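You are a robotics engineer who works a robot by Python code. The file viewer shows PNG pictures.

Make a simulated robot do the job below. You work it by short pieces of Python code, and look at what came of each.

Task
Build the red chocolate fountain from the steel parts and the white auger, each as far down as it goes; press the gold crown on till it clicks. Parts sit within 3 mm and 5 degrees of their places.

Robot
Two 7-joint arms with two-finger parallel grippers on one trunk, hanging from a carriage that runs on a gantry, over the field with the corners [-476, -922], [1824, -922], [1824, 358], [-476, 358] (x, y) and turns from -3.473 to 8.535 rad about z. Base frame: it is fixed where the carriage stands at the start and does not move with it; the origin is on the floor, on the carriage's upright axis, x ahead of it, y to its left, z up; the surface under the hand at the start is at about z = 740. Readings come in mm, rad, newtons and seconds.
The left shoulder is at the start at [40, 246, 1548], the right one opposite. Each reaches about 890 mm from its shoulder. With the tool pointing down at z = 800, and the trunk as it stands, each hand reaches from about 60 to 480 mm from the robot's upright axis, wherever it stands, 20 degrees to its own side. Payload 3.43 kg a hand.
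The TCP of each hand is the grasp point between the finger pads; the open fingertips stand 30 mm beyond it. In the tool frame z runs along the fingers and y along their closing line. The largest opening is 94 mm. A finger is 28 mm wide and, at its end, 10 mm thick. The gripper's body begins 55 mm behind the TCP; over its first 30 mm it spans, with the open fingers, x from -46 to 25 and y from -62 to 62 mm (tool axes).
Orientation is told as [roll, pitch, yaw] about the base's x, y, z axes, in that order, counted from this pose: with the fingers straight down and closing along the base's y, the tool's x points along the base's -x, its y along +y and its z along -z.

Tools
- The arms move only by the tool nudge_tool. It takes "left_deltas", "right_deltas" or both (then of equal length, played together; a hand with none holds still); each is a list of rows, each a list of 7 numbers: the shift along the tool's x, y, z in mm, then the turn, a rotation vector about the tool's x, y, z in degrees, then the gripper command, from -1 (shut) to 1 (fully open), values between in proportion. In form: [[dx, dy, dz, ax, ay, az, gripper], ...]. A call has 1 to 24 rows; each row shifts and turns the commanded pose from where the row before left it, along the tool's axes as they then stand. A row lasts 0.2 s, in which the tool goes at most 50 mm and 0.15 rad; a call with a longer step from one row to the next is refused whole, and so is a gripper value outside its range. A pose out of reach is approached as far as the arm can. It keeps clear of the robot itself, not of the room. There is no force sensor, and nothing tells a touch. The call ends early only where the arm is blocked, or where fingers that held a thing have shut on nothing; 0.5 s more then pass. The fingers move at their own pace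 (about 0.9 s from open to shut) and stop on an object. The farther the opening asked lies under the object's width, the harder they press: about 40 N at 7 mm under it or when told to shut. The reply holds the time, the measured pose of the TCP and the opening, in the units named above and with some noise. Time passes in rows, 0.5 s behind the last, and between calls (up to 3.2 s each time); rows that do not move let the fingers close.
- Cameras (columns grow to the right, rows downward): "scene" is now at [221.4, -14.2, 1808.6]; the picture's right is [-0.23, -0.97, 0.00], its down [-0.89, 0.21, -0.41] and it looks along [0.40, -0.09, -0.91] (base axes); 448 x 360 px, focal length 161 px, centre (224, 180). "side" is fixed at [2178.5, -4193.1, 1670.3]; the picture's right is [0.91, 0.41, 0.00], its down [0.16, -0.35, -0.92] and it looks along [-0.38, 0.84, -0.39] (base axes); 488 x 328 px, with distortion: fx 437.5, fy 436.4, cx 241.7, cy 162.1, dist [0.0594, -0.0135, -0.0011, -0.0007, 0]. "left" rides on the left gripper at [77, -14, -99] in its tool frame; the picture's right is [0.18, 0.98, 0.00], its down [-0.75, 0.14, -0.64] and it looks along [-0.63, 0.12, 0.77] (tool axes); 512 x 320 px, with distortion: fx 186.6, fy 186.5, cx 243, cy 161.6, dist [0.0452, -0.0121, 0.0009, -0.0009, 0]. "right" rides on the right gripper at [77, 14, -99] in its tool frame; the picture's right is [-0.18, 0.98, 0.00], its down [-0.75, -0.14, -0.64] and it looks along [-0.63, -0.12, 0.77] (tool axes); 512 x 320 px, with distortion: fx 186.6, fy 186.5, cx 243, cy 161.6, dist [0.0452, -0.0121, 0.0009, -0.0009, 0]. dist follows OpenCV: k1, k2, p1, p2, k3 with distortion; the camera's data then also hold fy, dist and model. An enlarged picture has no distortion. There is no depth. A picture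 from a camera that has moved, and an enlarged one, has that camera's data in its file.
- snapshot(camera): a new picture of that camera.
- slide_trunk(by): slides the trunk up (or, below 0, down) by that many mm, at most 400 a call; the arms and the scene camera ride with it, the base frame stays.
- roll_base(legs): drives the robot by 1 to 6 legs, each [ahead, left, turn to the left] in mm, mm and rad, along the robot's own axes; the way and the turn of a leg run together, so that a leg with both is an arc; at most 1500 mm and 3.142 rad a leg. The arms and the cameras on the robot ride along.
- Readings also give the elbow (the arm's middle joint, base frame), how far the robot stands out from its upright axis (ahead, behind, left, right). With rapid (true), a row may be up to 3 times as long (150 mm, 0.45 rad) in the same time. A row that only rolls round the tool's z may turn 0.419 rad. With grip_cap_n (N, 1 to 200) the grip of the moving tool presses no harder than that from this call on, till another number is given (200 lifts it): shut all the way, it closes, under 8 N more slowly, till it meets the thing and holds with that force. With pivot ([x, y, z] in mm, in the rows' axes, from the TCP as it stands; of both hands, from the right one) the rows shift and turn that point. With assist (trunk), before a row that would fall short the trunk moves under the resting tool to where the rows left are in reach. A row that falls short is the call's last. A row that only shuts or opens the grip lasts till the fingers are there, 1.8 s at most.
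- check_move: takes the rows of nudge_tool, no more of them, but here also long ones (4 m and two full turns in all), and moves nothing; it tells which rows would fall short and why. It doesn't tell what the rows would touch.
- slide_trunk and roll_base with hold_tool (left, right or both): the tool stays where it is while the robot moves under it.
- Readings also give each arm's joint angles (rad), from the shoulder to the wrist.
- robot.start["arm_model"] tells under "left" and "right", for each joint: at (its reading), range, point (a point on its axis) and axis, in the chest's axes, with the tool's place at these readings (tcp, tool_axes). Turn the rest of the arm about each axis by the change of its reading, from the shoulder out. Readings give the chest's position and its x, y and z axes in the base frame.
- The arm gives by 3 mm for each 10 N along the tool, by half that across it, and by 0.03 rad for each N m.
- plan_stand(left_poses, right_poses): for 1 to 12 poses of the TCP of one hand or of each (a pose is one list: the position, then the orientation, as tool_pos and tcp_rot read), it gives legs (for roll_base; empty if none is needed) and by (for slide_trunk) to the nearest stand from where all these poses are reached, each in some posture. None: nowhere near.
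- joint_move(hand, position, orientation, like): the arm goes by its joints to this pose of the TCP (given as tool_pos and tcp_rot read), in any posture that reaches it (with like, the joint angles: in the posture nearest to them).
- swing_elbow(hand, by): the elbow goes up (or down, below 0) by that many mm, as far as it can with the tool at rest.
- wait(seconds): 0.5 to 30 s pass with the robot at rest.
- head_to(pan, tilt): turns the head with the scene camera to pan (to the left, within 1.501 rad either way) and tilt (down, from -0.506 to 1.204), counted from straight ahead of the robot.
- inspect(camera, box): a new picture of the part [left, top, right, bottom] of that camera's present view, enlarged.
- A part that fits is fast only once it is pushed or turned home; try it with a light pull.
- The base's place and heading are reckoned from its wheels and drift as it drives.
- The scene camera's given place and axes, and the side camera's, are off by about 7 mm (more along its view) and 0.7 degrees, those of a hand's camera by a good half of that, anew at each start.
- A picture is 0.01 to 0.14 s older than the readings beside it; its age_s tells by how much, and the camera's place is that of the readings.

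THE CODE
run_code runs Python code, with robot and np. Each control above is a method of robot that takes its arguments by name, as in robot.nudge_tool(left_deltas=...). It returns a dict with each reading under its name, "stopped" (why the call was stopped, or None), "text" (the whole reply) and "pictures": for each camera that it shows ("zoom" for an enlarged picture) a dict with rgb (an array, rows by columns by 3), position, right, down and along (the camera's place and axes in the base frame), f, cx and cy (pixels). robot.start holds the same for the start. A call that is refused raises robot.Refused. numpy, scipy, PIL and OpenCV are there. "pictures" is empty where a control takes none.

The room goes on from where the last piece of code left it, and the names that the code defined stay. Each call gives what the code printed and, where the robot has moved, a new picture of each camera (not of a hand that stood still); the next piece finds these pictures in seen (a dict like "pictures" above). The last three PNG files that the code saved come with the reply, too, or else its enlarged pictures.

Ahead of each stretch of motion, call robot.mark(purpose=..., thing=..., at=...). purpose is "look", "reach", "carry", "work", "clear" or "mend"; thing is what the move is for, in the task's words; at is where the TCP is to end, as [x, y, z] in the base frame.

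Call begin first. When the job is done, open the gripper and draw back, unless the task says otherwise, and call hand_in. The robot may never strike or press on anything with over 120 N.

Request:
begin()

```text
The code runs in /workdir/runs/start0.
time: 0.0
left_tool_pos: [461.3, 52.7, 1068.9]
left_tcp_rot: [0.001, 0.001, 0.002]
left_opening: 93.8
left_joint angles: [0.19, -0.094, -0.401, 1.543, -0.066, -1.754, 0.476]
left_elbow: [131.7, 204.1, 1222.3]
right_tool_pos: [485.4, -387.0, 1091.6]
right_tcp_rot: [-0.001, -0.001, 0.001]
right_opening: 93.8
right_joint angles: [0.237, 0.183, 0.066, 1.534, 0.654, -1.84, -0.745]
right_elbow: [146.1, -313.1, 1229.7]
trunk travel left (down, up): [-781.0, 0.0]
robot x, y, heading: [0.6, 0.5, -0.007]
stands out: [540.0, 94.0, 309.0, 449.0]
chest position: [-0.4, 1.0, 1548.3]
chest axes: [[1.0, 0.0, 0.0], [0.0, 1.0, 0.0], [0.0, 0.0, 1.0]]
head pan, tilt: [-0.229, 1.148]
at 0 s; pictures: scene, right, left, side
```

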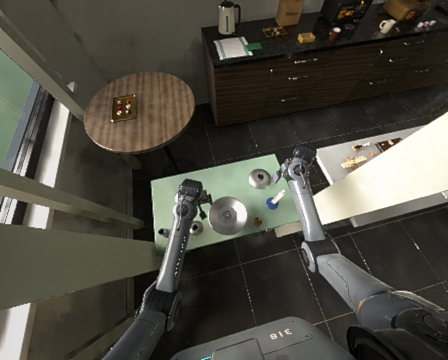

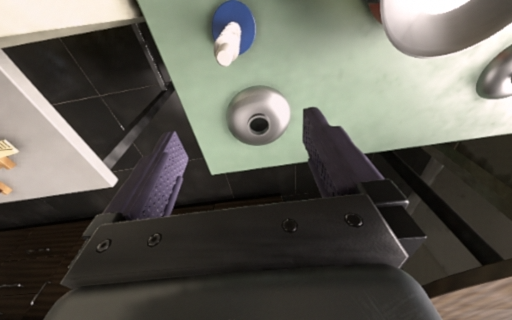

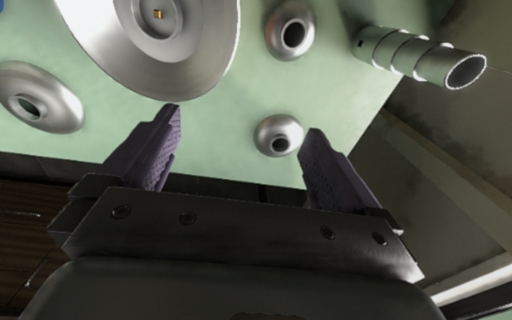

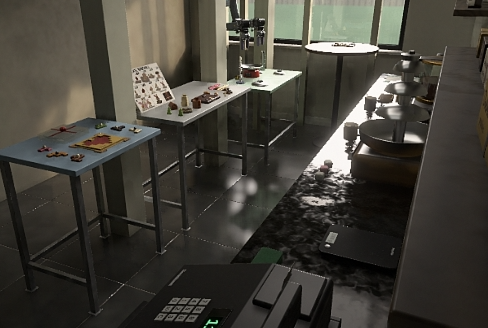

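```python
from PIL import Image
import cv2, json
print(robot.start.keys())
def save(p,name,scale=1):
    im=Image.fromarray(p['rgb'] if isinstance(p,dict) else p)
    if scale!=1: im=im.resize((int(im.width*scale),int(im.height*scale)),Image.LANCZOS)
    im.save(name)
def meta(p): return {k:(v if k!='rgb' else v.shape) for k,v in p.items()}
for k,p in robot.start['pictures'].items(): print(k,meta(p))
z1=robot.inspect(camera='scene',box=[145,145,305,260]); print(z1['text']); print(meta(z1['pictures']['zoom']))
z2=robot.inspect(camera='side',box=[210,10,300,100])
print(robot.start['arm_model'])
```

```text
dict_keys(['stopped', 'text', 'time', 'left_tool_pos', 'left_tcp_rot', 'left_opening', 'left_joint angles', 'left_elbow', 'right_tool_pos', 'right_tcp_rot', 'right_opening', 'right_joint angles', 'right_elbow', 'trunk travel left (down, up)', 'robot x, y, heading', 'stands out', 'chest position', 'chest axes', 'head pan, tilt', 'pictures', 'arm_model'])
scene {'position': array([ 221.4,  -14.2, 1808.6]), 'right': array([-0.2258, -0.9742,  0.    ]), 'down': array([-0.8888,  0.206 , -0.4094]), 'along': array([ 0.3989, -0.0925, -0.9123]), 'f': 160.6, 'cx': 224.0, 'cy': 180.0, 'age_s': 0.092, 'rgb': (360, 448, 3)}
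right {'position': array([ 407.6, -371.6, 1191.2]), 'right': array([1.840e-01, 9.829e-01, 9.000e-04]), 'down': array([ 0.7529, -0.1415,  0.6427]), 'along': array([ 0.6319, -0.1176, -0.7661]), 'f': 186.6, 'cx': 243.0, 'cy': 161.6, 'fy': 186.5, 'dist': array([ 0.0452, -0.0121,  0.0009, -0.0009,  0.    ]), 'model': 'radial', 'age_s': 0.078, 'rgb': (320, 512, 3)}
left {'position': array([ 384.2,   38.8, 1167.2]), 'right': array([-1.840e-01,  9.829e-01,  5.000e-04]), 'down': array([0.7536, 0.1408, 0.6421]), 'along': array([ 0.6311,  0.1185, -0.7666]), 'f': 186.6, 'cx': 243.0, 'cy': 161.6, 'fy': 186.5, 'dist': array([ 0.0452, -0.0121,  0.0009, -0.0009,  0.    ]), 'model': 'radial', 'age_s': 0.067, 'rgb': (320, 512, 3)}
side {'position': array([ 2178.5, -4193.1,  1670.3]), 'right': array([0.91  , 0.4147, 0.    ]), 'down': array([ 0.1606, -0.3523, -0.922 ]), 'along': array([-0.3824,  0.839 , -0.3872]), 'f': 437.5, 'cx': 241.7, 'cy': 162.1, 'fy': 436.4, 'dist': array([ 0.0594, -0.0135, -0.0011, -0.0007,  0.    ]), 'model': 'radial', 'age_s': 0.084, 'rgb': (328, 488, 3)}
2.80 times; it has an f, cx and cy of its own
{'position': array([ 221.4,  -14.2, 1808.6]), 'right': array([-0.2258, -0.9742,  0.    ]), 'down': array([-0.8888,  0.206 , -0.4094]), 'along': array([ 0.3989, -0.0925, -0.9123]), 'f': 449.6, 'cx': 221.2, 'cy': 117.0, 'age_s': 0.092, 'rgb': (360, 448, 3)}
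{'left': {'at': [0.18937, -0.09495, -0.40125, 1.54305, -0.06632, -1.75475, 0.47665], 'range': [[-1.15192, 2.96706], [-0.40143, 2.56563], [-2.56563, 2.56563], [0.03491, 2.51327], [-1.46608, 1.46608], [-2.00713, 2.00713], [-3.00197, 3.00197]], 'point': [[40.0, 173.2, 0.0], [40.0, 246.2, 0.0], [59.1, 236.6, -99.4], [131.6, 201.9, -324.7], [392.0, 88.6, -303.7], [460.2, 53.3, -289.4], [460.2, 53.3, -344.4]], 'axis': [[0.0, -1.0, 0.0], [0.9821, 0.0, 0.1883], [-0.1875, 0.0947, 0.9777], [-0.3999, -0.9165, 0.0121], [-0.1625, 0.0839, 0.9831], [-0.4588, -0.8885, 0.0], [0.0, 0.0, 1.0]], 'slides': [False, False, False, False, False, False, False], 'tcp': [460.2, 53.3, -479.4], 'tool_axes': [[-1.0, 0.0, 0.0], [0.0, 1.0, 0.0], [0.0, 0.0, -1.0]]}, 'right': {'at': [0.23667, 0.18343, 0.0658, 1.53397, 0.6552, -1.83923, -0.74578], 'range': [[-1.15192, 2.96706], [-0.40143, 2.56563], [-2.56563, 2.56563], [0.03491, 2.51327], [-1.46608, 1.46608], [-2.00713, 2.00713], [-3.00197, 3.00197]], 'point': [[40.0, -173.2, 0.0], [40.0, -246.2, 0.0], [63.4, -264.7, -97.1], [148.4, -310.0, -316.1], [430.4, -335.8, -286.7], [485.8, -386.9, -266.0], [485.8, -387.0, -321.0]], 'axis': [[0.0, -1.0, 0.0], [-0.9721, 0.0, -0.2345], [0.2306, -0.1825, -0.9558], [-0.1065, -0.9811, 0.1616], [0.1948, -0.18, -0.9642], [-0.6786, -0.7345, 0.0], [0.0, 0.0, -1.0]], 'slides': [False, False, False, False, False, False, False], 'tcp': [485.8, -387.0, -456.0], 'tool_axes': [[-1.0, 0.0, 0.0], [0.0, 1.0, 0.0], [0.0, 0.0, -1.0]]}}
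at 0 s; pictures: 002_zoom.png, 003_zoom.png
```

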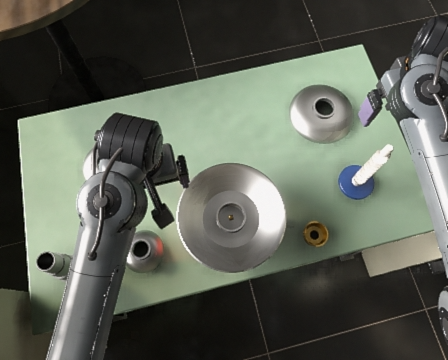

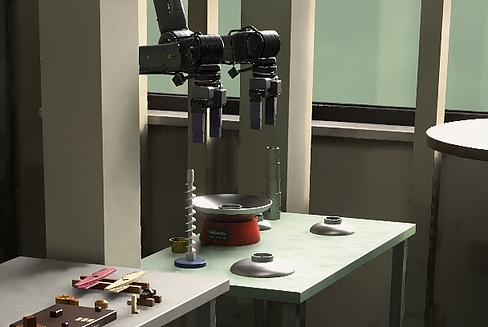

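```python
def zoom(cam,box,name=None,scale=2):
    r=robot.inspect(camera=cam,box=[float(b) for b in box]); p=r['pictures']['zoom']
    if name: save(p,name,scale)
    return p
sA=zoom('side',[228,35,308,89],'a.png')
sB=zoom('scene',[200,185,275,245],'b.png')
sC=zoom('scene',[235,162,310,222],'c.png')
for p in (sA,sB,sC): print(meta(p))
```

```text
{'position': array([ 2178.5, -4193.1,  1670.3]), 'right': array([0.91  , 0.4147, 0.    ]), 'down': array([ 0.1606, -0.3523, -0.922 ]), 'along': array([-0.3824,  0.839 , -0.3872]), 'f': 2674.0, 'cx': 83.6, 'cy': 774.0, 'age_s': 0.084, 'rgb': (327, 488, 3)}
{'position': array([ 221.4,  -14.2, 1808.6]), 'right': array([-0.2258, -0.9742,  0.    ]), 'down': array([-0.8888,  0.206 , -0.4094]), 'along': array([ 0.3989, -0.0925, -0.9123]), 'f': 959.2, 'cx': 143.4, 'cy': -29.1, 'age_s': 0.092, 'rgb': (360, 448, 3)}
{'position': array([ 221.4,  -14.2, 1808.6]), 'right': array([-0.2258, -0.9742,  0.    ]), 'down': array([-0.8888,  0.206 , -0.4094]), 'along': array([ 0.3989, -0.0925, -0.9123]), 'f': 959.2, 'cx': -65.7, 'cy': 108.3, 'age_s': 0.092, 'rgb': (360, 448, 3)}
at 0 s; pictures: a.png, b.png, c.png
```

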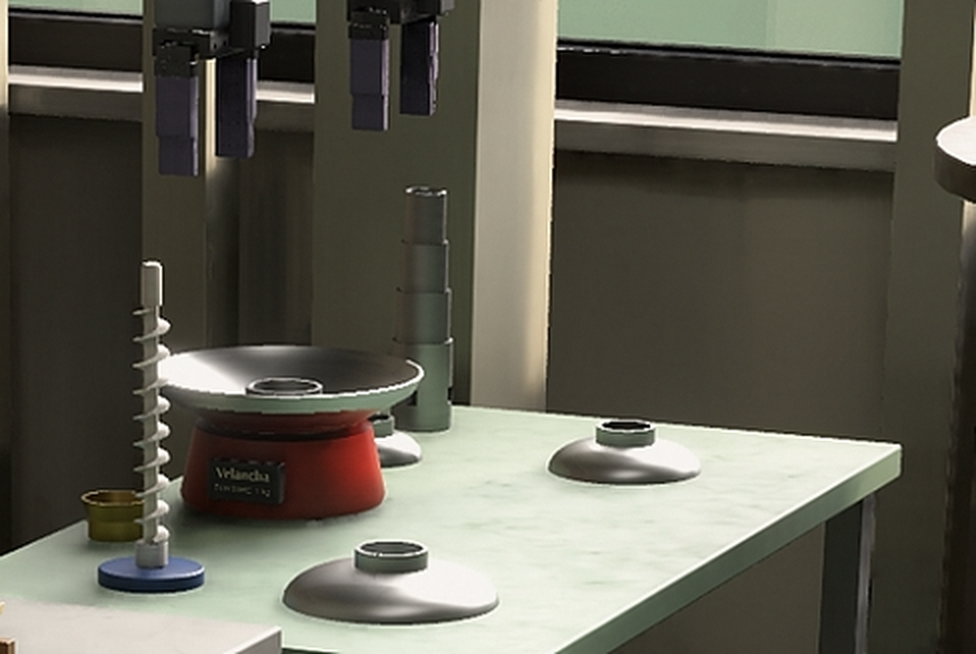

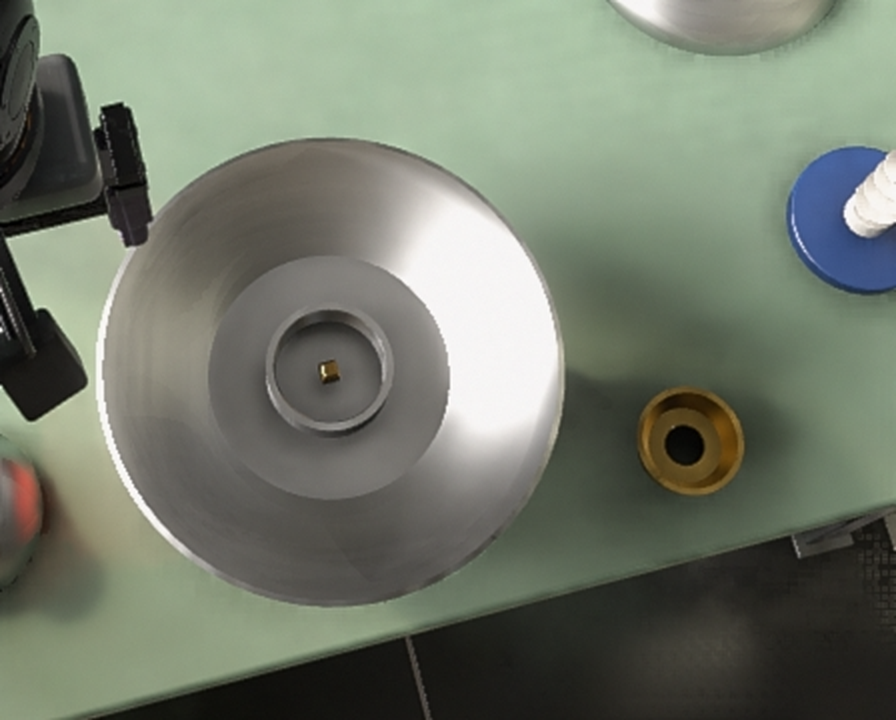

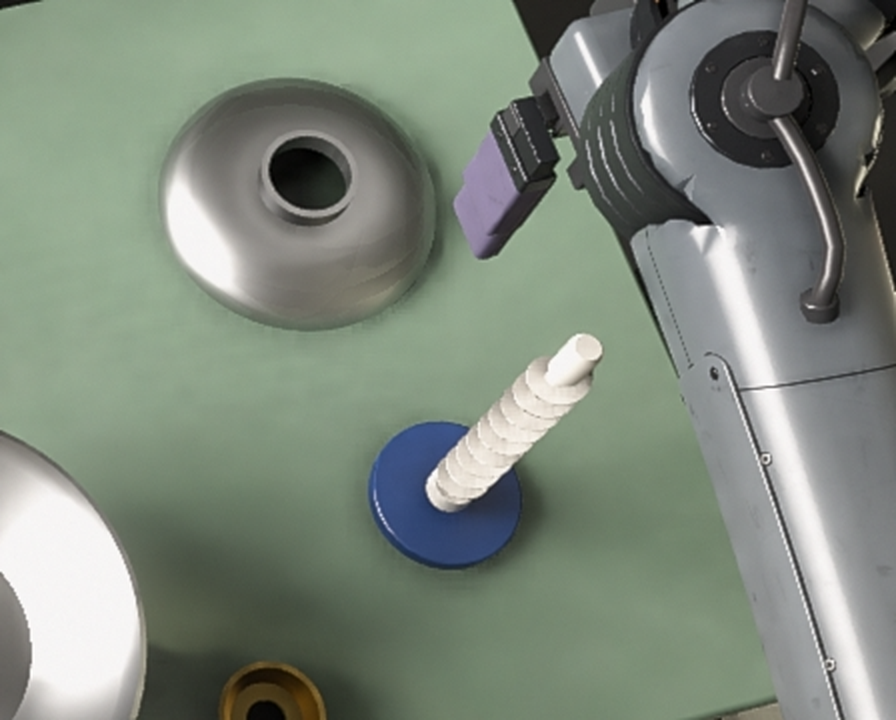

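```python
lA=zoom('left',[335,0,505,106],'a.png')
lB=zoom('left',[215,0,385,170],'b.png')
lC=zoom('left',[100,0,220,75],'c.png')
for p in (lA,lB,lC): print(meta(p))
```

```text
{'position': array([ 384.2,   38.8, 1167.2]), 'right': array([-1.840e-01,  9.829e-01,  5.000e-04]), 'down': array([0.7536, 0.1408, 0.6421]), 'along': array([ 0.6311,  0.1185, -0.7666]), 'f': 577.5, 'cx': -276.1, 'cy': 486.5, 'age_s': 0.067, 'rgb': (320, 512, 3)}
{'position': array([ 384.2,   38.8, 1167.2]), 'right': array([-1.840e-01,  9.829e-01,  5.000e-04]), 'down': array([0.7536, 0.1408, 0.6421]), 'along': array([ 0.6311,  0.1185, -0.7666]), 'f': 359.2, 'cx': 148.8, 'cy': 303.7, 'age_s': 0.067, 'rgb': (320, 512, 3)}
{'position': array([ 384.2,   38.8, 1167.2]), 'right': array([-1.840e-01,  9.829e-01,  5.000e-04]), 'down': array([0.7536, 0.1408, 0.6421]), 'along': array([ 0.6311,  0.1185, -0.7666]), 'f': 812.5, 'cx': 607.0, 'cy': 687.3, 'age_s': 0.067, 'rgb': (320, 512, 3)}
at 0 s; pictures: a.png, b.png, c.png
```

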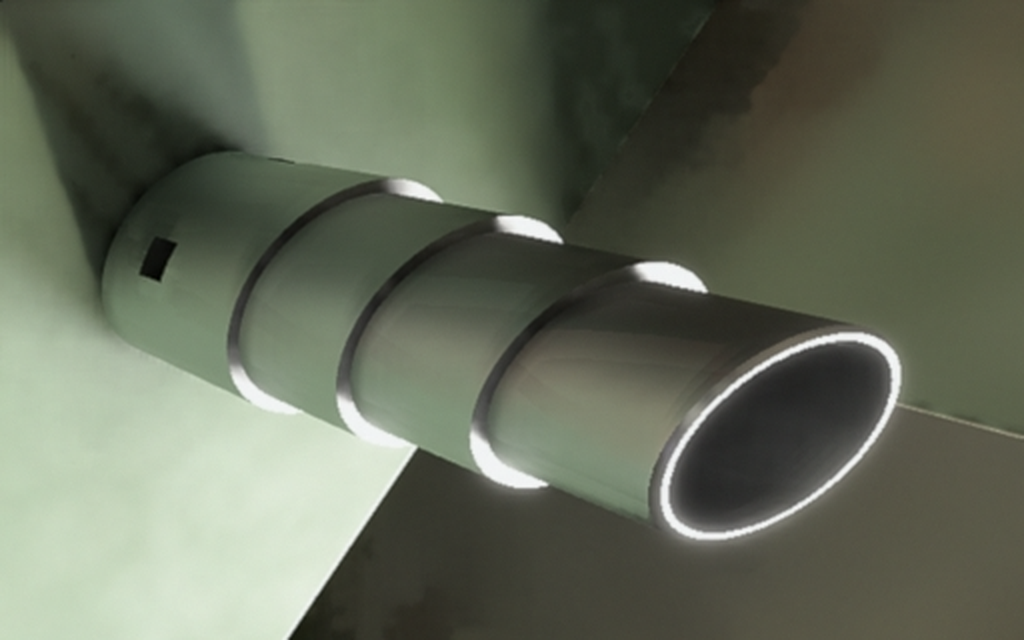

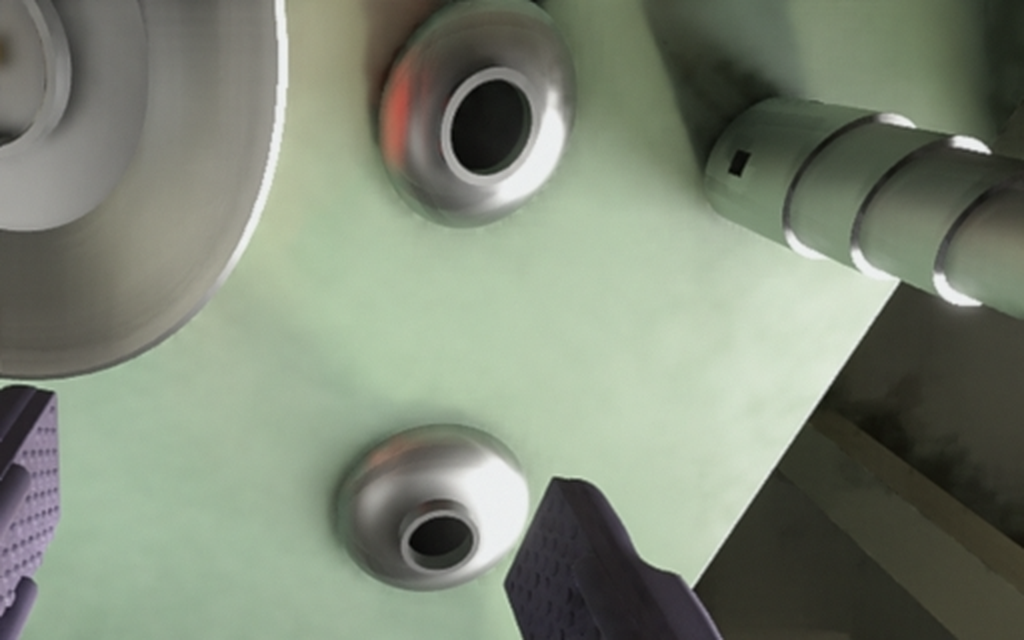

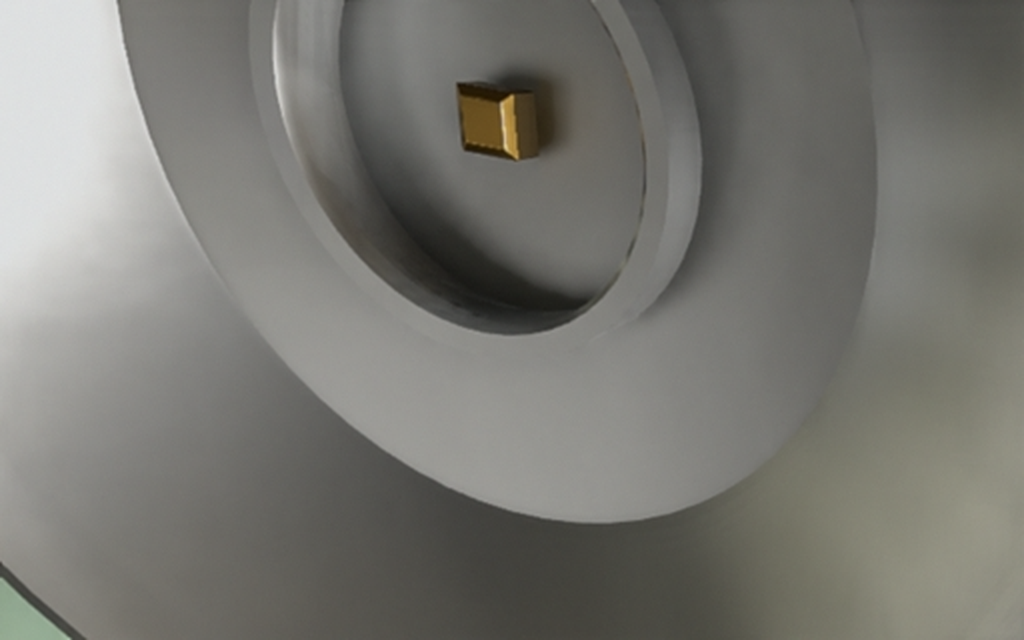

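```python
rA=zoom('right',[180,0,300,75],'a.png')
rB=zoom('right',[200,75,320,150],'b.png')
sD=zoom('scene',[145,190,220,250],'c.png')
for p in (rA,rB,sD): print(meta(p))
```

```text
{'position': array([ 407.6, -371.6, 1191.2]), 'right': array([1.840e-01, 9.829e-01, 9.000e-04]), 'down': array([ 0.7529, -0.1415,  0.6427]), 'along': array([ 0.6319, -0.1176, -0.7661]), 'f': 805.7, 'cx': 268.4, 'cy': 685.8, 'age_s': 0.078, 'rgb': (320, 512, 3)}
{'position': array([ 407.6, -371.6, 1191.2]), 'right': array([1.840e-01, 9.829e-01, 9.000e-04]), 'down': array([ 0.7529, -0.1415,  0.6427]), 'along': array([ 0.6319, -0.1176, -0.7661]), 'f': 800.1, 'cx': 183.7, 'cy': 369.0, 'age_s': 0.078, 'rgb': (320, 512, 3)}
{'position': array([ 221.4,  -14.2, 1808.6]), 'right': array([-0.2258, -0.9742,  0.    ]), 'down': array([-0.8888,  0.206 , -0.4094]), 'along': array([ 0.3989, -0.0925, -0.9123]), 'f': 959.2, 'cx': 471.9, 'cy': -58.9, 'age_s': 0.092, 'rgb': (360, 448, 3)}
at 0 s; pictures: a.png, b.png, c.png
```

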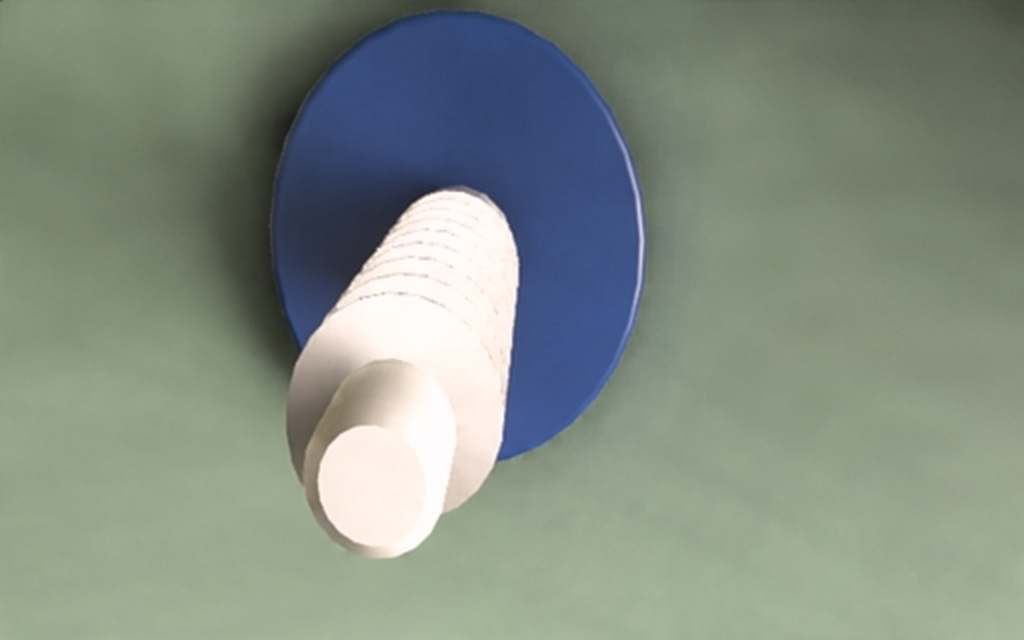

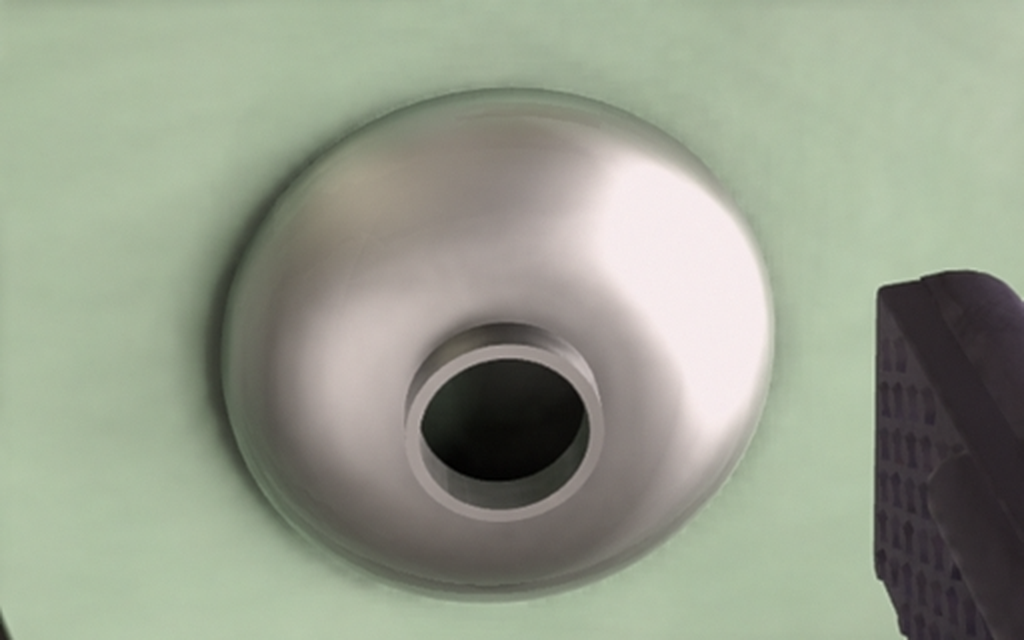

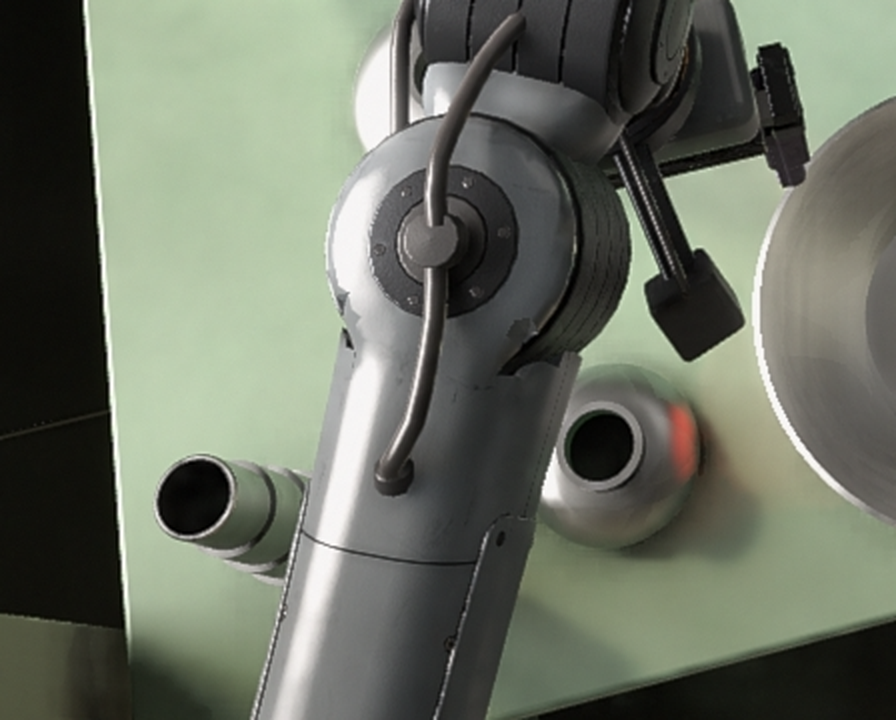

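```python
def ray(p,u,v,s=2):
    u=u/s; v=v/s
    d=p['right']*(u-p['cx'])/p['f']+p['down']*(v-p['cy'])/p.get('fy',p['f'])+p['along']
    return np.array(p['position'],float),d/np.linalg.norm(d)
def onz(p,u,v,z,s=2):
    o,d=ray(p,u,v,s); return o+d*(z-o[2])/d[2]
def tri(*rs):
    A=np.zeros((3,3));b=np.zeros(3)
    for o,d in rs:
        M=np.eye(3)-np.outer(d,d);A+=M;b+=M@o
    x=np.linalg.solve(A,b)
    return x.round(1),[round(float(np.linalg.norm(np.cross(x-o,d))),1) for o,d in rs]
np.set_printoptions(suppress=True,precision=2,linewidth=150)
print('pin',tri(ray(sB,329,371),ray(lC,483,125)))
print('tube top',tri(ray(sD,195,498),ray(lA,778,435)),tri(ray(sA,427,190),ray(lA,778,435)),tri(ray(sA,427,190),ray(sD,195,498)))
print('auger top',tri(ray(sC,587,351),ray(rA,372,485)),tri(ray(sA,152,263),ray(rA,372,485)),tri(ray(sA,152,263),ray(sC,587,351)))
print('big top',tri(ray(sC,308,174),ray(rB,504,433)),tri(ray(sA,391,549),ray(rB,504,433)),tri(ray(sA,391,549),ray(sC,308,174)))
print('small top',tri(ray(sD,601,445),ray(lB,488,125)))
print('mid top',tri(ray(sA,626,426),ray(lB,440,541)))
print('socket',tri(ray(sA,285,386),ray(sB,329,368)))
print('bowl',tri(ray(sA,289,370),ray(sB,331,372)))
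print('crown',tri(ray(sA,115,497),ray(sB,691,441)))
print('table', onz(sC,445,495,752), onz(sB,685,445,740), onz(rA,458,235,752))
```

```text
pin (array([419.1, -82.9, 808.4]), [3.5, 3.5])
tube top (array([392.8, 278.3, 949.9]), [5.4, 5.4]) (array([395.6, 276.9, 950.6]), [3.1, 3.1]) (array([389.8, 278.7, 947.9]), [2.2, 2.2])
auger top (array([ 440.7, -396.4,  995.8]), [1.6, 1.6]) (array([ 440.1, -398.4,  989.5]), [3.7, 3.7]) (array([ 439.1, -400.5,  989.4]), [1.9, 1.9])
big top (array([ 634.4, -374.7,  791.7]), [0.1, 0.1]) (array([ 634. , -376.7,  783.3]), [4.8, 4.8]) (array([ 634.5, -379.3,  782.4]), [3.9, 3.9])
small top (array([408. , 135.1, 747.4]), [4.4, 4.4])
mid top (array([625. , 176.7, 780.6]), [4.5, 4.5])
socket (array([411.4, -80. , 839.1]), [0.1, 0.1])
bowl (array([410.2, -78.2, 851.3]), [3.7, 3.7])
crown (array([ 341.9, -262.5,  774.9]), [1.4, 1.4])
table [ 441.13 -400.55  752.  ] [ 346.   -266.42  740.  ] [ 440.68 -395.32  752.  ]
at 0 s; pictures: none, as the robot has not moved
```

```python
def zoomavg(cam,box,n=3):
    ps=[zoom(cam,box) for _ in range(n)]
    p=dict(ps[0]); p['rgb']=np.mean([q['rgb'].astype(float) for q in ps],0).round().astype(np.uint8)
    for k in ('position','right','down','along'): p[k]=np.mean([q[k] for q in ps],0)
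    return p
def crop(p,box,name,s,grid=0,gamma=1):
    l,t,r,b=box
    a=p['rgb'][t:b,l:r]
    a=(255*(a/255.)**gamma).astype(np.uint8)
    a=cv2.resize(a,None,fx=s,fy=s,interpolation=cv2.INTER_CUBIC)
    if grid:
        for x in range((l//grid+1)*grid,r,grid):
            cv2.line(a,(int((x-l)*s),0),(int((x-l)*s),8),(255,255,0),1); cv2.putText(a,str(x),(int((x-l)*s)-12,20),0,0.4,(255,255,0),1)
        for y in range((t//grid+1)*grid,b,grid):
            cv2.line(a,(0,int((y-t)*s)),(8,int((y-t)*s)),(255,255,0),1); cv2.putText(a,str(y),(10,int((y-t)*s)+4),0,0.4,(255,255,0),1)
    Image.fromarray(a).save(name)
sA=zoomavg('side',[228,35,308,89],5)
crop(sA,(30,120,130,305),'a.png',6,10,0.8)
crop(sA,(160,80,260,245),'b.png',6,10,0.7)
crop(sA,(70,160,260,320),'c.png',6,10,0.8)
```

```text
at 0 s; pictures: a.png, b.png, c.png
```

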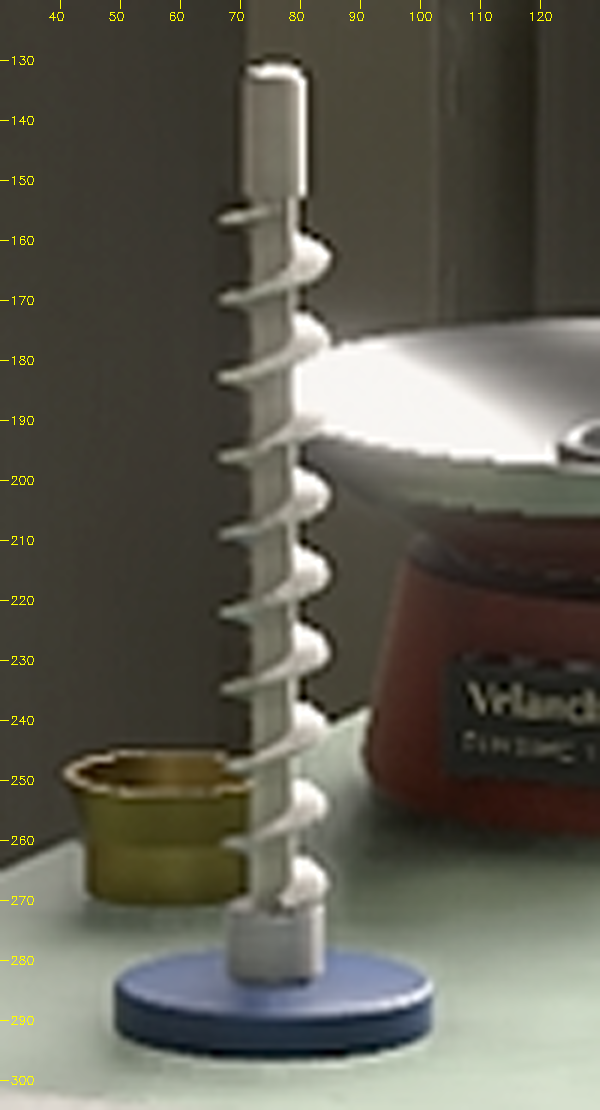

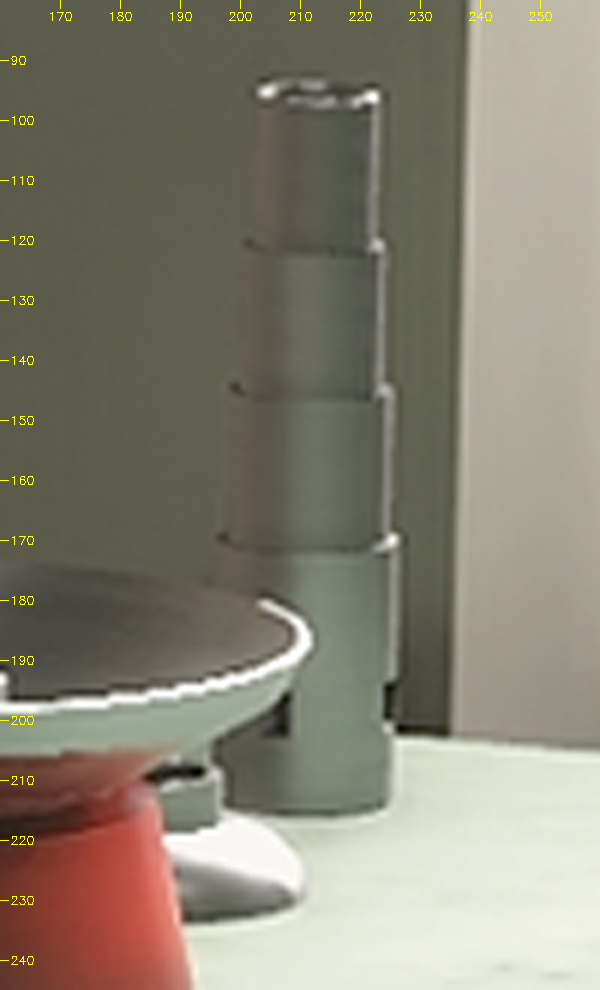

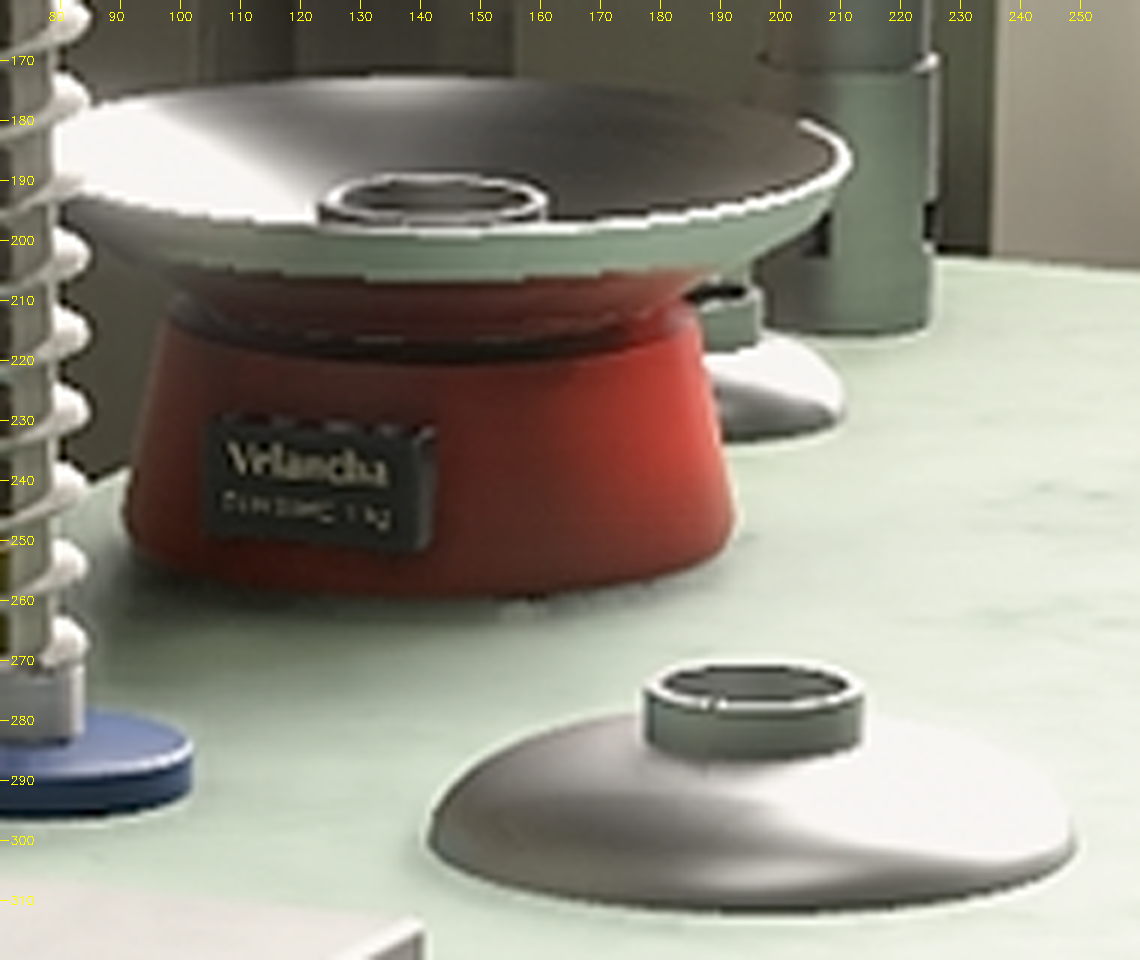

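```python
src=r'''
import numpy as np, cv2
from PIL import Image
from scipy.spatial.transform import Rotation as Rot
from scipy.optimize import least_squares
from scipy.ndimage import map_coordinates, gaussian_filter
P={}; PRI={}; V={}; OBS=[]
def par(n,v,sig=None):
    P[n]=float(v); PRI[n]=(float(v),sig if sig else 50.)
for c,sp,sr in (('scene',5,.5),('side',5,.5),('left',3,.3),('right',3,.3)):
    for i in range(3): par(f'{c}.p{i}',0,sp*(1.5 if i==2 else 1)); par(f'{c}.r{i}',0,sr)
def addview(name,cam,p,stop='s0'):
    V[name]=dict(p); V[name]['cam']=cam; V[name]['stop']=stop
    k=f'{cam}@{stop}'
    if cam!='side' and k+'.p0' not in P:
        for i in range(3): par(f'{k}.p{i}',0,.5); par(f'{k}.r{i}',0,.08 if cam!='scene' else .04)
def campose(v,Q=None):
    Q=Q or P; c=v['cam']
    R=np.stack([v['right'],v['down'],v['along']],1).astype(float)
    dp=np.array([Q[f'{c}.p{i}'] for i in range(3)]); dr=np.array([Q[f'{c}.r{i}'] for i in range(3)])
    k=f"{c}@{v.get('stop')}"
    if k+'.p0' in Q:
        dp=dp+np.array([Q[f'{k}.p{i}'] for i in range(3)]); dr=dr+np.array([Q[f'{k}.r{i}'] for i in range(3)])
    return np.array(v['position'],float)+R@dp, R@cv2.Rodrigues(np.radians(dr))[0]
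def proj(v,X,Q=None):
    o,R=campose(v,Q); Y=(np.atleast_2d(X)-o)@R
    return np.stack([v['cx']+v['f']*Y[:,0]/Y[:,2],v['cy']+v['f']*Y[:,1]/Y[:,2]],1)
def cray(v,u,w,s=1):
    o,R=campose(v); d=R@np.array([(u/s-v['cx'])/v['f'],(w/s-v['cy'])/v['f'],1]); return o,d/np.linalg.norm(d)
def conz(v,u,w,z,s=1):
    o,d=cray(v,u,w,s); return o+d*(z-o[2])/d[2]
def geom(inst,circ,Q=None):
    Q=Q or P; typ=inst.split('#')[0]
    z0=Q.get(inst+'.z0',Q['table'])
    ax=np.array([np.radians(Q.get(inst+'.tx',0)),np.radians(Q.get(inst+'.ty',0)),1.]); ax/=np.linalg.norm(ax)
    h=Q.get(f"{typ}.h_{circ.split('_')[0]}",0.)
    return np.array([Q[inst+'.x'],Q[inst+'.y'],z0])+ax*h, ax, Q[f'{typ}.r_{circ}']
def cpts(inst,circ,th,Q=None):
    c,ax,r=geom(inst,circ,Q); e1=np.array([ax[2],0,-ax[0]]); e1/=np.linalg.norm(e1); e2=np.cross(ax,e1)
    return c+r*(np.outer(np.cos(th),e1)+np.outer(np.sin(th),e2))
TH=np.linspace(0,2*np.pi,181)
def resid(o,Q=None):
    v=V[o['v']]
    if o.get('centre'):
        return (proj(v,geom(o['inst'],o['circ'],Q)[0],Q)[0]-o['pts'][0])
    C=proj(v,cpts(o['inst'],o['circ'],TH,Q),Q); M=(C[1:]+C[:-1])/2; T=C[1:]-C[:-1]
    i=((o['pts'][:,None]-M[None])**2).sum(2).argmin(1)
    d=o['pts']-M[i]; t=T[i]/np.linalg.norm(T[i],axis=1)[:,None]
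    return d[:,0]*t[:,1]-d[:,1]*t[:,0]
def obs(v,inst,circ,pts,s=1,sig=1.,centre=False):
    OBS[:]=[o for o in OBS if (o['v'],o['inst'],o['circ'])!=(v,inst,circ)]
    if len(pts): OBS.append(dict(v=v,inst=inst,circ=circ,pts=np.array(pts,float)/s,sig=sig,centre=centre))
SD={}
def solve(free=None,views=None,verbose=True):
    O=[o for o in OBS if views is None or o['v'] in views]
    names=[n for n in P if free is None or any(n.startswith(f) for f in free)]
    x0=np.array([P[n] for n in names]); m=np.array([PRI[n][0] for n in names]); s=np.array([PRI[n][1] for n in names])
    class Rec(dict):
        def __getitem__(s_,k): s_.used.add(k); return dict.__getitem__(s_,k)
        def get(s_,k,d=None): s_.used.add(k); return dict.get(s_,k,d)
    idx={n:i for i,n in enumerate(names)}; deps=[]
    for o in O:
        q=Rec(P); q.used=set(); resid(o,q); deps.append([n for n in q.used if n in idx])
    O=[o for o,d in zip(O,deps) if d]; deps=[d for d in deps if d]
    x=x0.copy()
    for it in range(12):
        Q=dict(P); Q.update(zip(names,x)); H=np.diag(1/s**2); g=(x-m)/s**2
        for o,dp in zip(O,deps):
            r=resid(o,Q); J=[]
            for n in dp:
                e=1e-3; Q[n]+=e; J.append((resid(o,Q)-r)/e); Q[n]-=e
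            J=np.array(J).T; k=max(o.get('k',1.5),1.5*np.median(abs(r)))
            w=1/o['sig']**2/(1+(r/k)**2); ii=[idx[n] for n in dp]
            H[np.ix_(ii,ii)]+=J.T@(J*w[:,None]); g[ii]+=J.T@(w*r)
        dx=-np.linalg.solve(H,g); x+=dx
        if abs(dx).max()<.01: break
    P.update(zip(names,map(float,x))); SD.update(zip(names,np.sqrt(np.diag(np.linalg.inv(H)))))
    if verbose:
        print('; '.join(f"{o['v']}/{o['inst']}/{o['circ']}:{np.median(abs(resid(o))):.2f}" for o in O))
def show(*pre):
    for p_ in pre: print(p_,', '.join(f"{n[len(p_):]}={P[n]:.2f}({SD.get(n,0):.2f})" for n in P if n.startswith(p_)))
def snap(vn,inst,circ,w=2.5,rng=(0,360),sign=0,n=60,ming=3,sig=.5):
    v=V[vn]; g=gaussian_filter(v['rgb'].astype(float),(.7,.7,0))
    th=np.radians(np.linspace(rng[0],rng[1],n,endpoint=False))
    C=proj(v,cpts(inst,circ,th)); T=proj(v,cpts(inst,circ,th+.01))-C; c0=proj(v,geom(inst,circ)[0])[0]
    out=[]; ts=np.arange(-w,w+.01,.1)
    for c,t in zip(C,T):
        nn=np.array([t[1],-t[0]]); nn/=np.linalg.norm(nn)
        if nn@(c-c0)<0: nn=-nn
        if not(w+2<c[0]<g.shape[1]-w-2 and w+2<c[1]<g.shape[0]-w-2): continue
        def samp(tt):
            q=c+np.outer(tt,nn)-.5; return np.stack([map_coordinates(g[...,k],[q[:,1],q[:,0]],order=1) for k in range(3)],1)
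        d=samp(ts+.5)-samp(ts-.5); m=np.linalg.norm(d,axis=1)/1.732 if sign==0 else sign*d.mean(1)
        i=m.argmax()
        if 0<i<len(ts)-1 and m[i]>ming: out.append(c+ts[i]*nn)
    obs(vn,inst,circ,out,1,sig*max(1,(len(out)/8)**.5))
    if out: OBS[-1]['k']=.5
    return len(out)
def overlay(vn,name,s=2,items=None,box=None,gamma=1):
    v=V[vn]; a=v['rgb']; l,t=0,0
    if box: l,t,r,b=box; a=a[t:b,l:r]
    a=(255*(a/255.)**gamma).astype(np.uint8)
    a=cv2.resize(a,None,fx=s,fy=s,interpolation=cv2.INTER_CUBIC); off=np.array([l,t])
    for inst,circ in (items or [])+[(o['inst'],o['circ']) for o in OBS if o['v']==vn]:
        C=(proj(v,cpts(inst,circ,TH))-off)*s-.5
        cv2.polylines(a,[(C*16).astype(np.int32)],True,(255,0,255),1,cv2.LINE_AA,4)
    for o in OBS:
        if o['v']==vn:
            for q in (o['pts']-off)*s-.5: cv2.circle(a,(int(round(q[0])),int(round(q[1]))),1,(0,255,255),-1)
    if name: Image.fromarray(a).save(name)
    return a
'''
exec(src)
par('table',740,3)
def mk(inst,x,y,**kw):
    par(inst+'.x',x);par(inst+'.y',y)
    for k,v in kw.items(): par(inst+'.'+k,v,20)
mk('base',414,-80,h_rim=112,r_rim=116,h_floor=78,r_floor=62,h_sock=98,r_sock_o=32,r_sock_i=28,h_pin=90,r_pin=4)
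mk('tube',393,277,h_top=214,r_top_o=19,r_top_i=16.5,h_s3=168,r_s3=22,h_s2=124,r_s2=24.5,h_s1=80,r_s1=27,r_bot=27)
mk('big',634,-376,h_top=42,r_top_o=29,r_top_i=25,r_bot=84)
mk('mid',625,177,h_top=40,r_top_o=26,r_top_i=22,r_bot=67)
mk('small',405,132,h_top=35,r_top_o=23,r_top_i=19,r_bot=50)
mk('auger',440,-397,h_top=250,r_top=6.5,h_blue=12,r_blue=42)
mk('crown',342,-262,h_top=35,r_top_o=29,r_top_i=27,h_in=15,r_in_o=19,r_in_i=11)
for n,c in (('sA','side'),('sB','scene'),('sC','scene'),('sD','scene'),('lA','left'),('lB','left'),('lC','left'),('rA','right'),('rB','right')): addview(n,c,globals()[n])
obs('sB','base','rim',[(97,372),(565,372),(330,138),(330,607)],2)
obs('sB','base','floor',[(208,376),(450,376),(329,255),(329,499)],2)
obs('sB','base','sock_o',[(265,368),(393,368),(329,304),(329,431)],2)
obs('sB','base','pin',[(328,370)],2,centre=True)
obs('sB','crown','top_o',[(638,441),(744,441),(691,388),(691,494)],2)
obs('sC','big','bot',[(159,200),(436,207),(290,78),(305,330)],2)
obs('sC','big','top_o',[(262,172),(355,176),(307,131),(310,217)],2)
obs('sC','auger','top',[(589,350)],2,centre=True)
obs('sC','auger','blue',[(374,490),(521,495),(445,421),(448,564)],2)
obs('sD','tube','top_o',[(154,500),(237,494),(198,454),(192,541)],2)
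obs('sD','small','top_o',[(558,447),(644,443),(602,401),(599,490)],2)
obs('lA','tube','top_o',[(660,495),(705,541),(901,380),(860,331),(740,375),(820,492)],2)
obs('lB','small','top_o',[(442,132),(540,118),(498,68),(483,184)],2)
obs('lB','small','bot',[(378,125),(577,100),(465,227),(540,190)],2)
obs('lB','mid','top_o',[(401,543),(480,540),(442,509),(439,575)],2)
obs('lB','mid','bot',[(336,515),(530,502),(442,424),(425,590)],2)
obs('lC','base','floor',[(118,10),(160,160),(280,355),(600,522),(800,430),(877,190)],2)
obs('lC','base','sock_i',[(272,40),(330,215),(510,335),(646,170)],2)
obs('lC','base','pin',[(482,122)],2,centre=True)
obs('rA','auger','top',[(318,484),(426,486),(372,425),(372,545)],2)
obs('rA','auger','blue',[(275,230),(646,240),(450,11),(560,440)],2)
obs('rB','big','top_o',[(404,434),(604,430),(504,344),(503,522)],2)
obs('rB','big','top_i',[(420,434),(588,430),(504,358),(503,508)],2)
obs('rB','big','bot',[(222,360),(776,330),(510,87),(490,603)],2)
def sp(l,t,pts): return [(l+x/6,t+y/6) for x,y in pts]
obs('sA','base','rim',sp(70,160,[(851,158),(430,75),(450,234),(700,216),(200,221)]),1,.4)
obs('sA','base','sock_o',sp(70,160,[(319,198),(549,198),(434,174),(434,221)]),1,.4)
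obs('sA','big','top_o',sp(70,160,[(643,686),(865,687),(755,662),(755,711)]),1,.4)
obs('sA','big','bot',sp(70,160,[(428,838),(1077,843),(755,912)]),1,.4)
obs('sA','tube','top_o',sp(160,80,[(257,92),(381,96),(318,82),(320,106)]),1,.4)
obs('sA','tube','s3',sp(160,80,[(243,243),(384,244),(315,255)]),1,.4)
obs('sA','tube','s2',sp(160,80,[(229,388),(392,389),(312,402)]),1,.4)
obs('sA','tube','s1',sp(160,80,[(218,537),(399,540),(310,552)]),1,.4)
obs('sA','tube','bot',sp(160,80,[(391,799),(305,816),(230,809)]),1,.4)
obs('sA','auger','top',sp(30,120,[(275,67)]),1,.4,centre=True)
obs('sA','auger','blue',sp(30,120,[(115,982),(433,986),(275,1018)]),1,.4)
obs('sA','crown','top_o',sp(30,120,[(63,773),(170,750),(170,799)]),1,.4)
obs('sA','mid','top_o',[(596,426),(656,426),(626,420),(626,432)],2,.6)
obs('sA','mid','bot',[(548,468),(702,470),(625,484)],2,.6)
obs('sA','small','top_o',sp(160,80,[(221,773),(165,785)]),1,.6)
obs('sA','small','bot',sp(160,80,[(305,888),(200,921)]),1,.6)
solve()
show('table','scene.','side.','left.','right.','base.','tube.','big.','mid.','small.','auger.','crown.')
overlay('sA','a.png');overlay('lA','b.png',items=[('tube',c) for c in ('s1','s2','s3','bot','top_i')]);overlay('lC','c.png',items=[('base','sock_o'),('base','rim')])
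```

```text
sB/base/rim:0.31; sB/base/floor:0.09; sB/base/sock_o:0.25; sB/base/pin:0.54; sB/crown/top_o:0.25; sC/big/bot:0.53; sC/big/top_o:0.38; sC/auger/top:0.53; sC/auger/blue:0.20; sD/tube/top_o:0.36; sD/small/top_o:0.30; lA/tube/top_o:0.23; lB/small/top_o:0.25; lB/small/bot:0.26; lB/mid/top_o:0.23; lB/mid/bot:0.07; lC/base/floor:0.17; lC/base/sock_i:0.45; lC/base/pin:0.06; rA/auger/top:0.07; rA/auger/blue:0.66; rB/big/top_o:0.19; rB/big/top_i:0.23; rB/big/bot:0.70; sA/base/rim:0.20; sA/base/sock_o:0.29; sA/big/top_o:0.12; sA/big/bot:0.20; sA/tube/top_o:0.47; sA/tube/s3:0.06; sA/tube/s2:0.06; sA/tube/s1:0.15; sA/tube/bot:0.29; sA/auger/top:0.12; sA/auger/blue:0.05; sA/crown/top_o:0.52; sA/mid/top_o:0.12; sA/mid/bot:0.08; sA/small/top_o:0.13; sA/small/bot:0.12
table =741.81(1.96)
scene. p0=-1.16(3.51), r0=-0.22(0.17), p1=-6.15(3.22), r1=-0.02(0.18), p2=4.02(3.42), r2=0.76(0.13)
side. p0=0.44(4.58), r0=-0.04(0.03), p1=-2.10(3.21), r1=0.11(0.07), p2=-3.47(6.98), r2=-0.19(0.12)
left. p0=-0.40(2.31), r0=0.27(0.17), p1=-2.29(2.00), r1=-0.01(0.21), p2=0.24(2.42), r2=0.09(0.17)
right. p0=0.69(2.19), r0=0.17(0.11), p1=-1.87(1.98), r1=-0.30(0.16), p2=0.85(2.49), r2=-0.17(0.19)
base. x=416.10(2.37), y=-76.78(2.23), h_rim=109.15(0.60), r_rim=116.15(0.50), h_floor=74.98(1.12), r_floor=62.06(0.30), h_sock=97.23(0.67), r_sock_o=32.15(0.39), r_sock_i=28.41(0.22), h_pin=88.67(1.27), r_pin=4.00(20.00)
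tube. x=396.77(2.56), y=280.71(2.80), h_top=205.91(0.71), r_top_o=17.51(0.18), r_top_i=16.50(20.00), h_s3=162.64(0.81), r_s3=20.84(0.60), h_s2=120.55(0.82), r_s2=24.13(0.56), h_s1=77.38(0.98), r_s1=27.35(1.26), r_bot=27.09(0.89)
big. x=636.78(2.38), y=-376.49(2.36), h_top=39.82(0.56), r_top_o=28.55(0.24), r_top_i=24.09(0.31), r_bot=84.16(0.31)
mid. x=628.06(2.62), y=178.88(2.67), h_top=36.64(0.78), r_top_o=25.94(0.56), r_top_i=22.00(20.00), r_bot=66.46(0.54)
small. x=406.50(2.56), y=132.18(2.50), h_top=34.11(1.03), r_top_o=22.15(0.32), r_top_i=19.00(20.00), r_bot=48.01(0.53)
auger. x=441.59(2.33), y=-396.99(2.23), h_top=247.35(0.96), r_top=5.97(0.11), h_blue=10.73(0.86), r_blue=41.69(0.26)
crown. x=345.13(2.43), y=-256.88(2.31), h_top=30.72(0.82), r_top_o=28.04(0.48), r_top_i=27.00(20.00), h_in=15.00(20.00), r_in_o=19.00(20.00), r_in_i=11.00(20.00)
at 0 s; pictures: a.png, b.png, c.png
```

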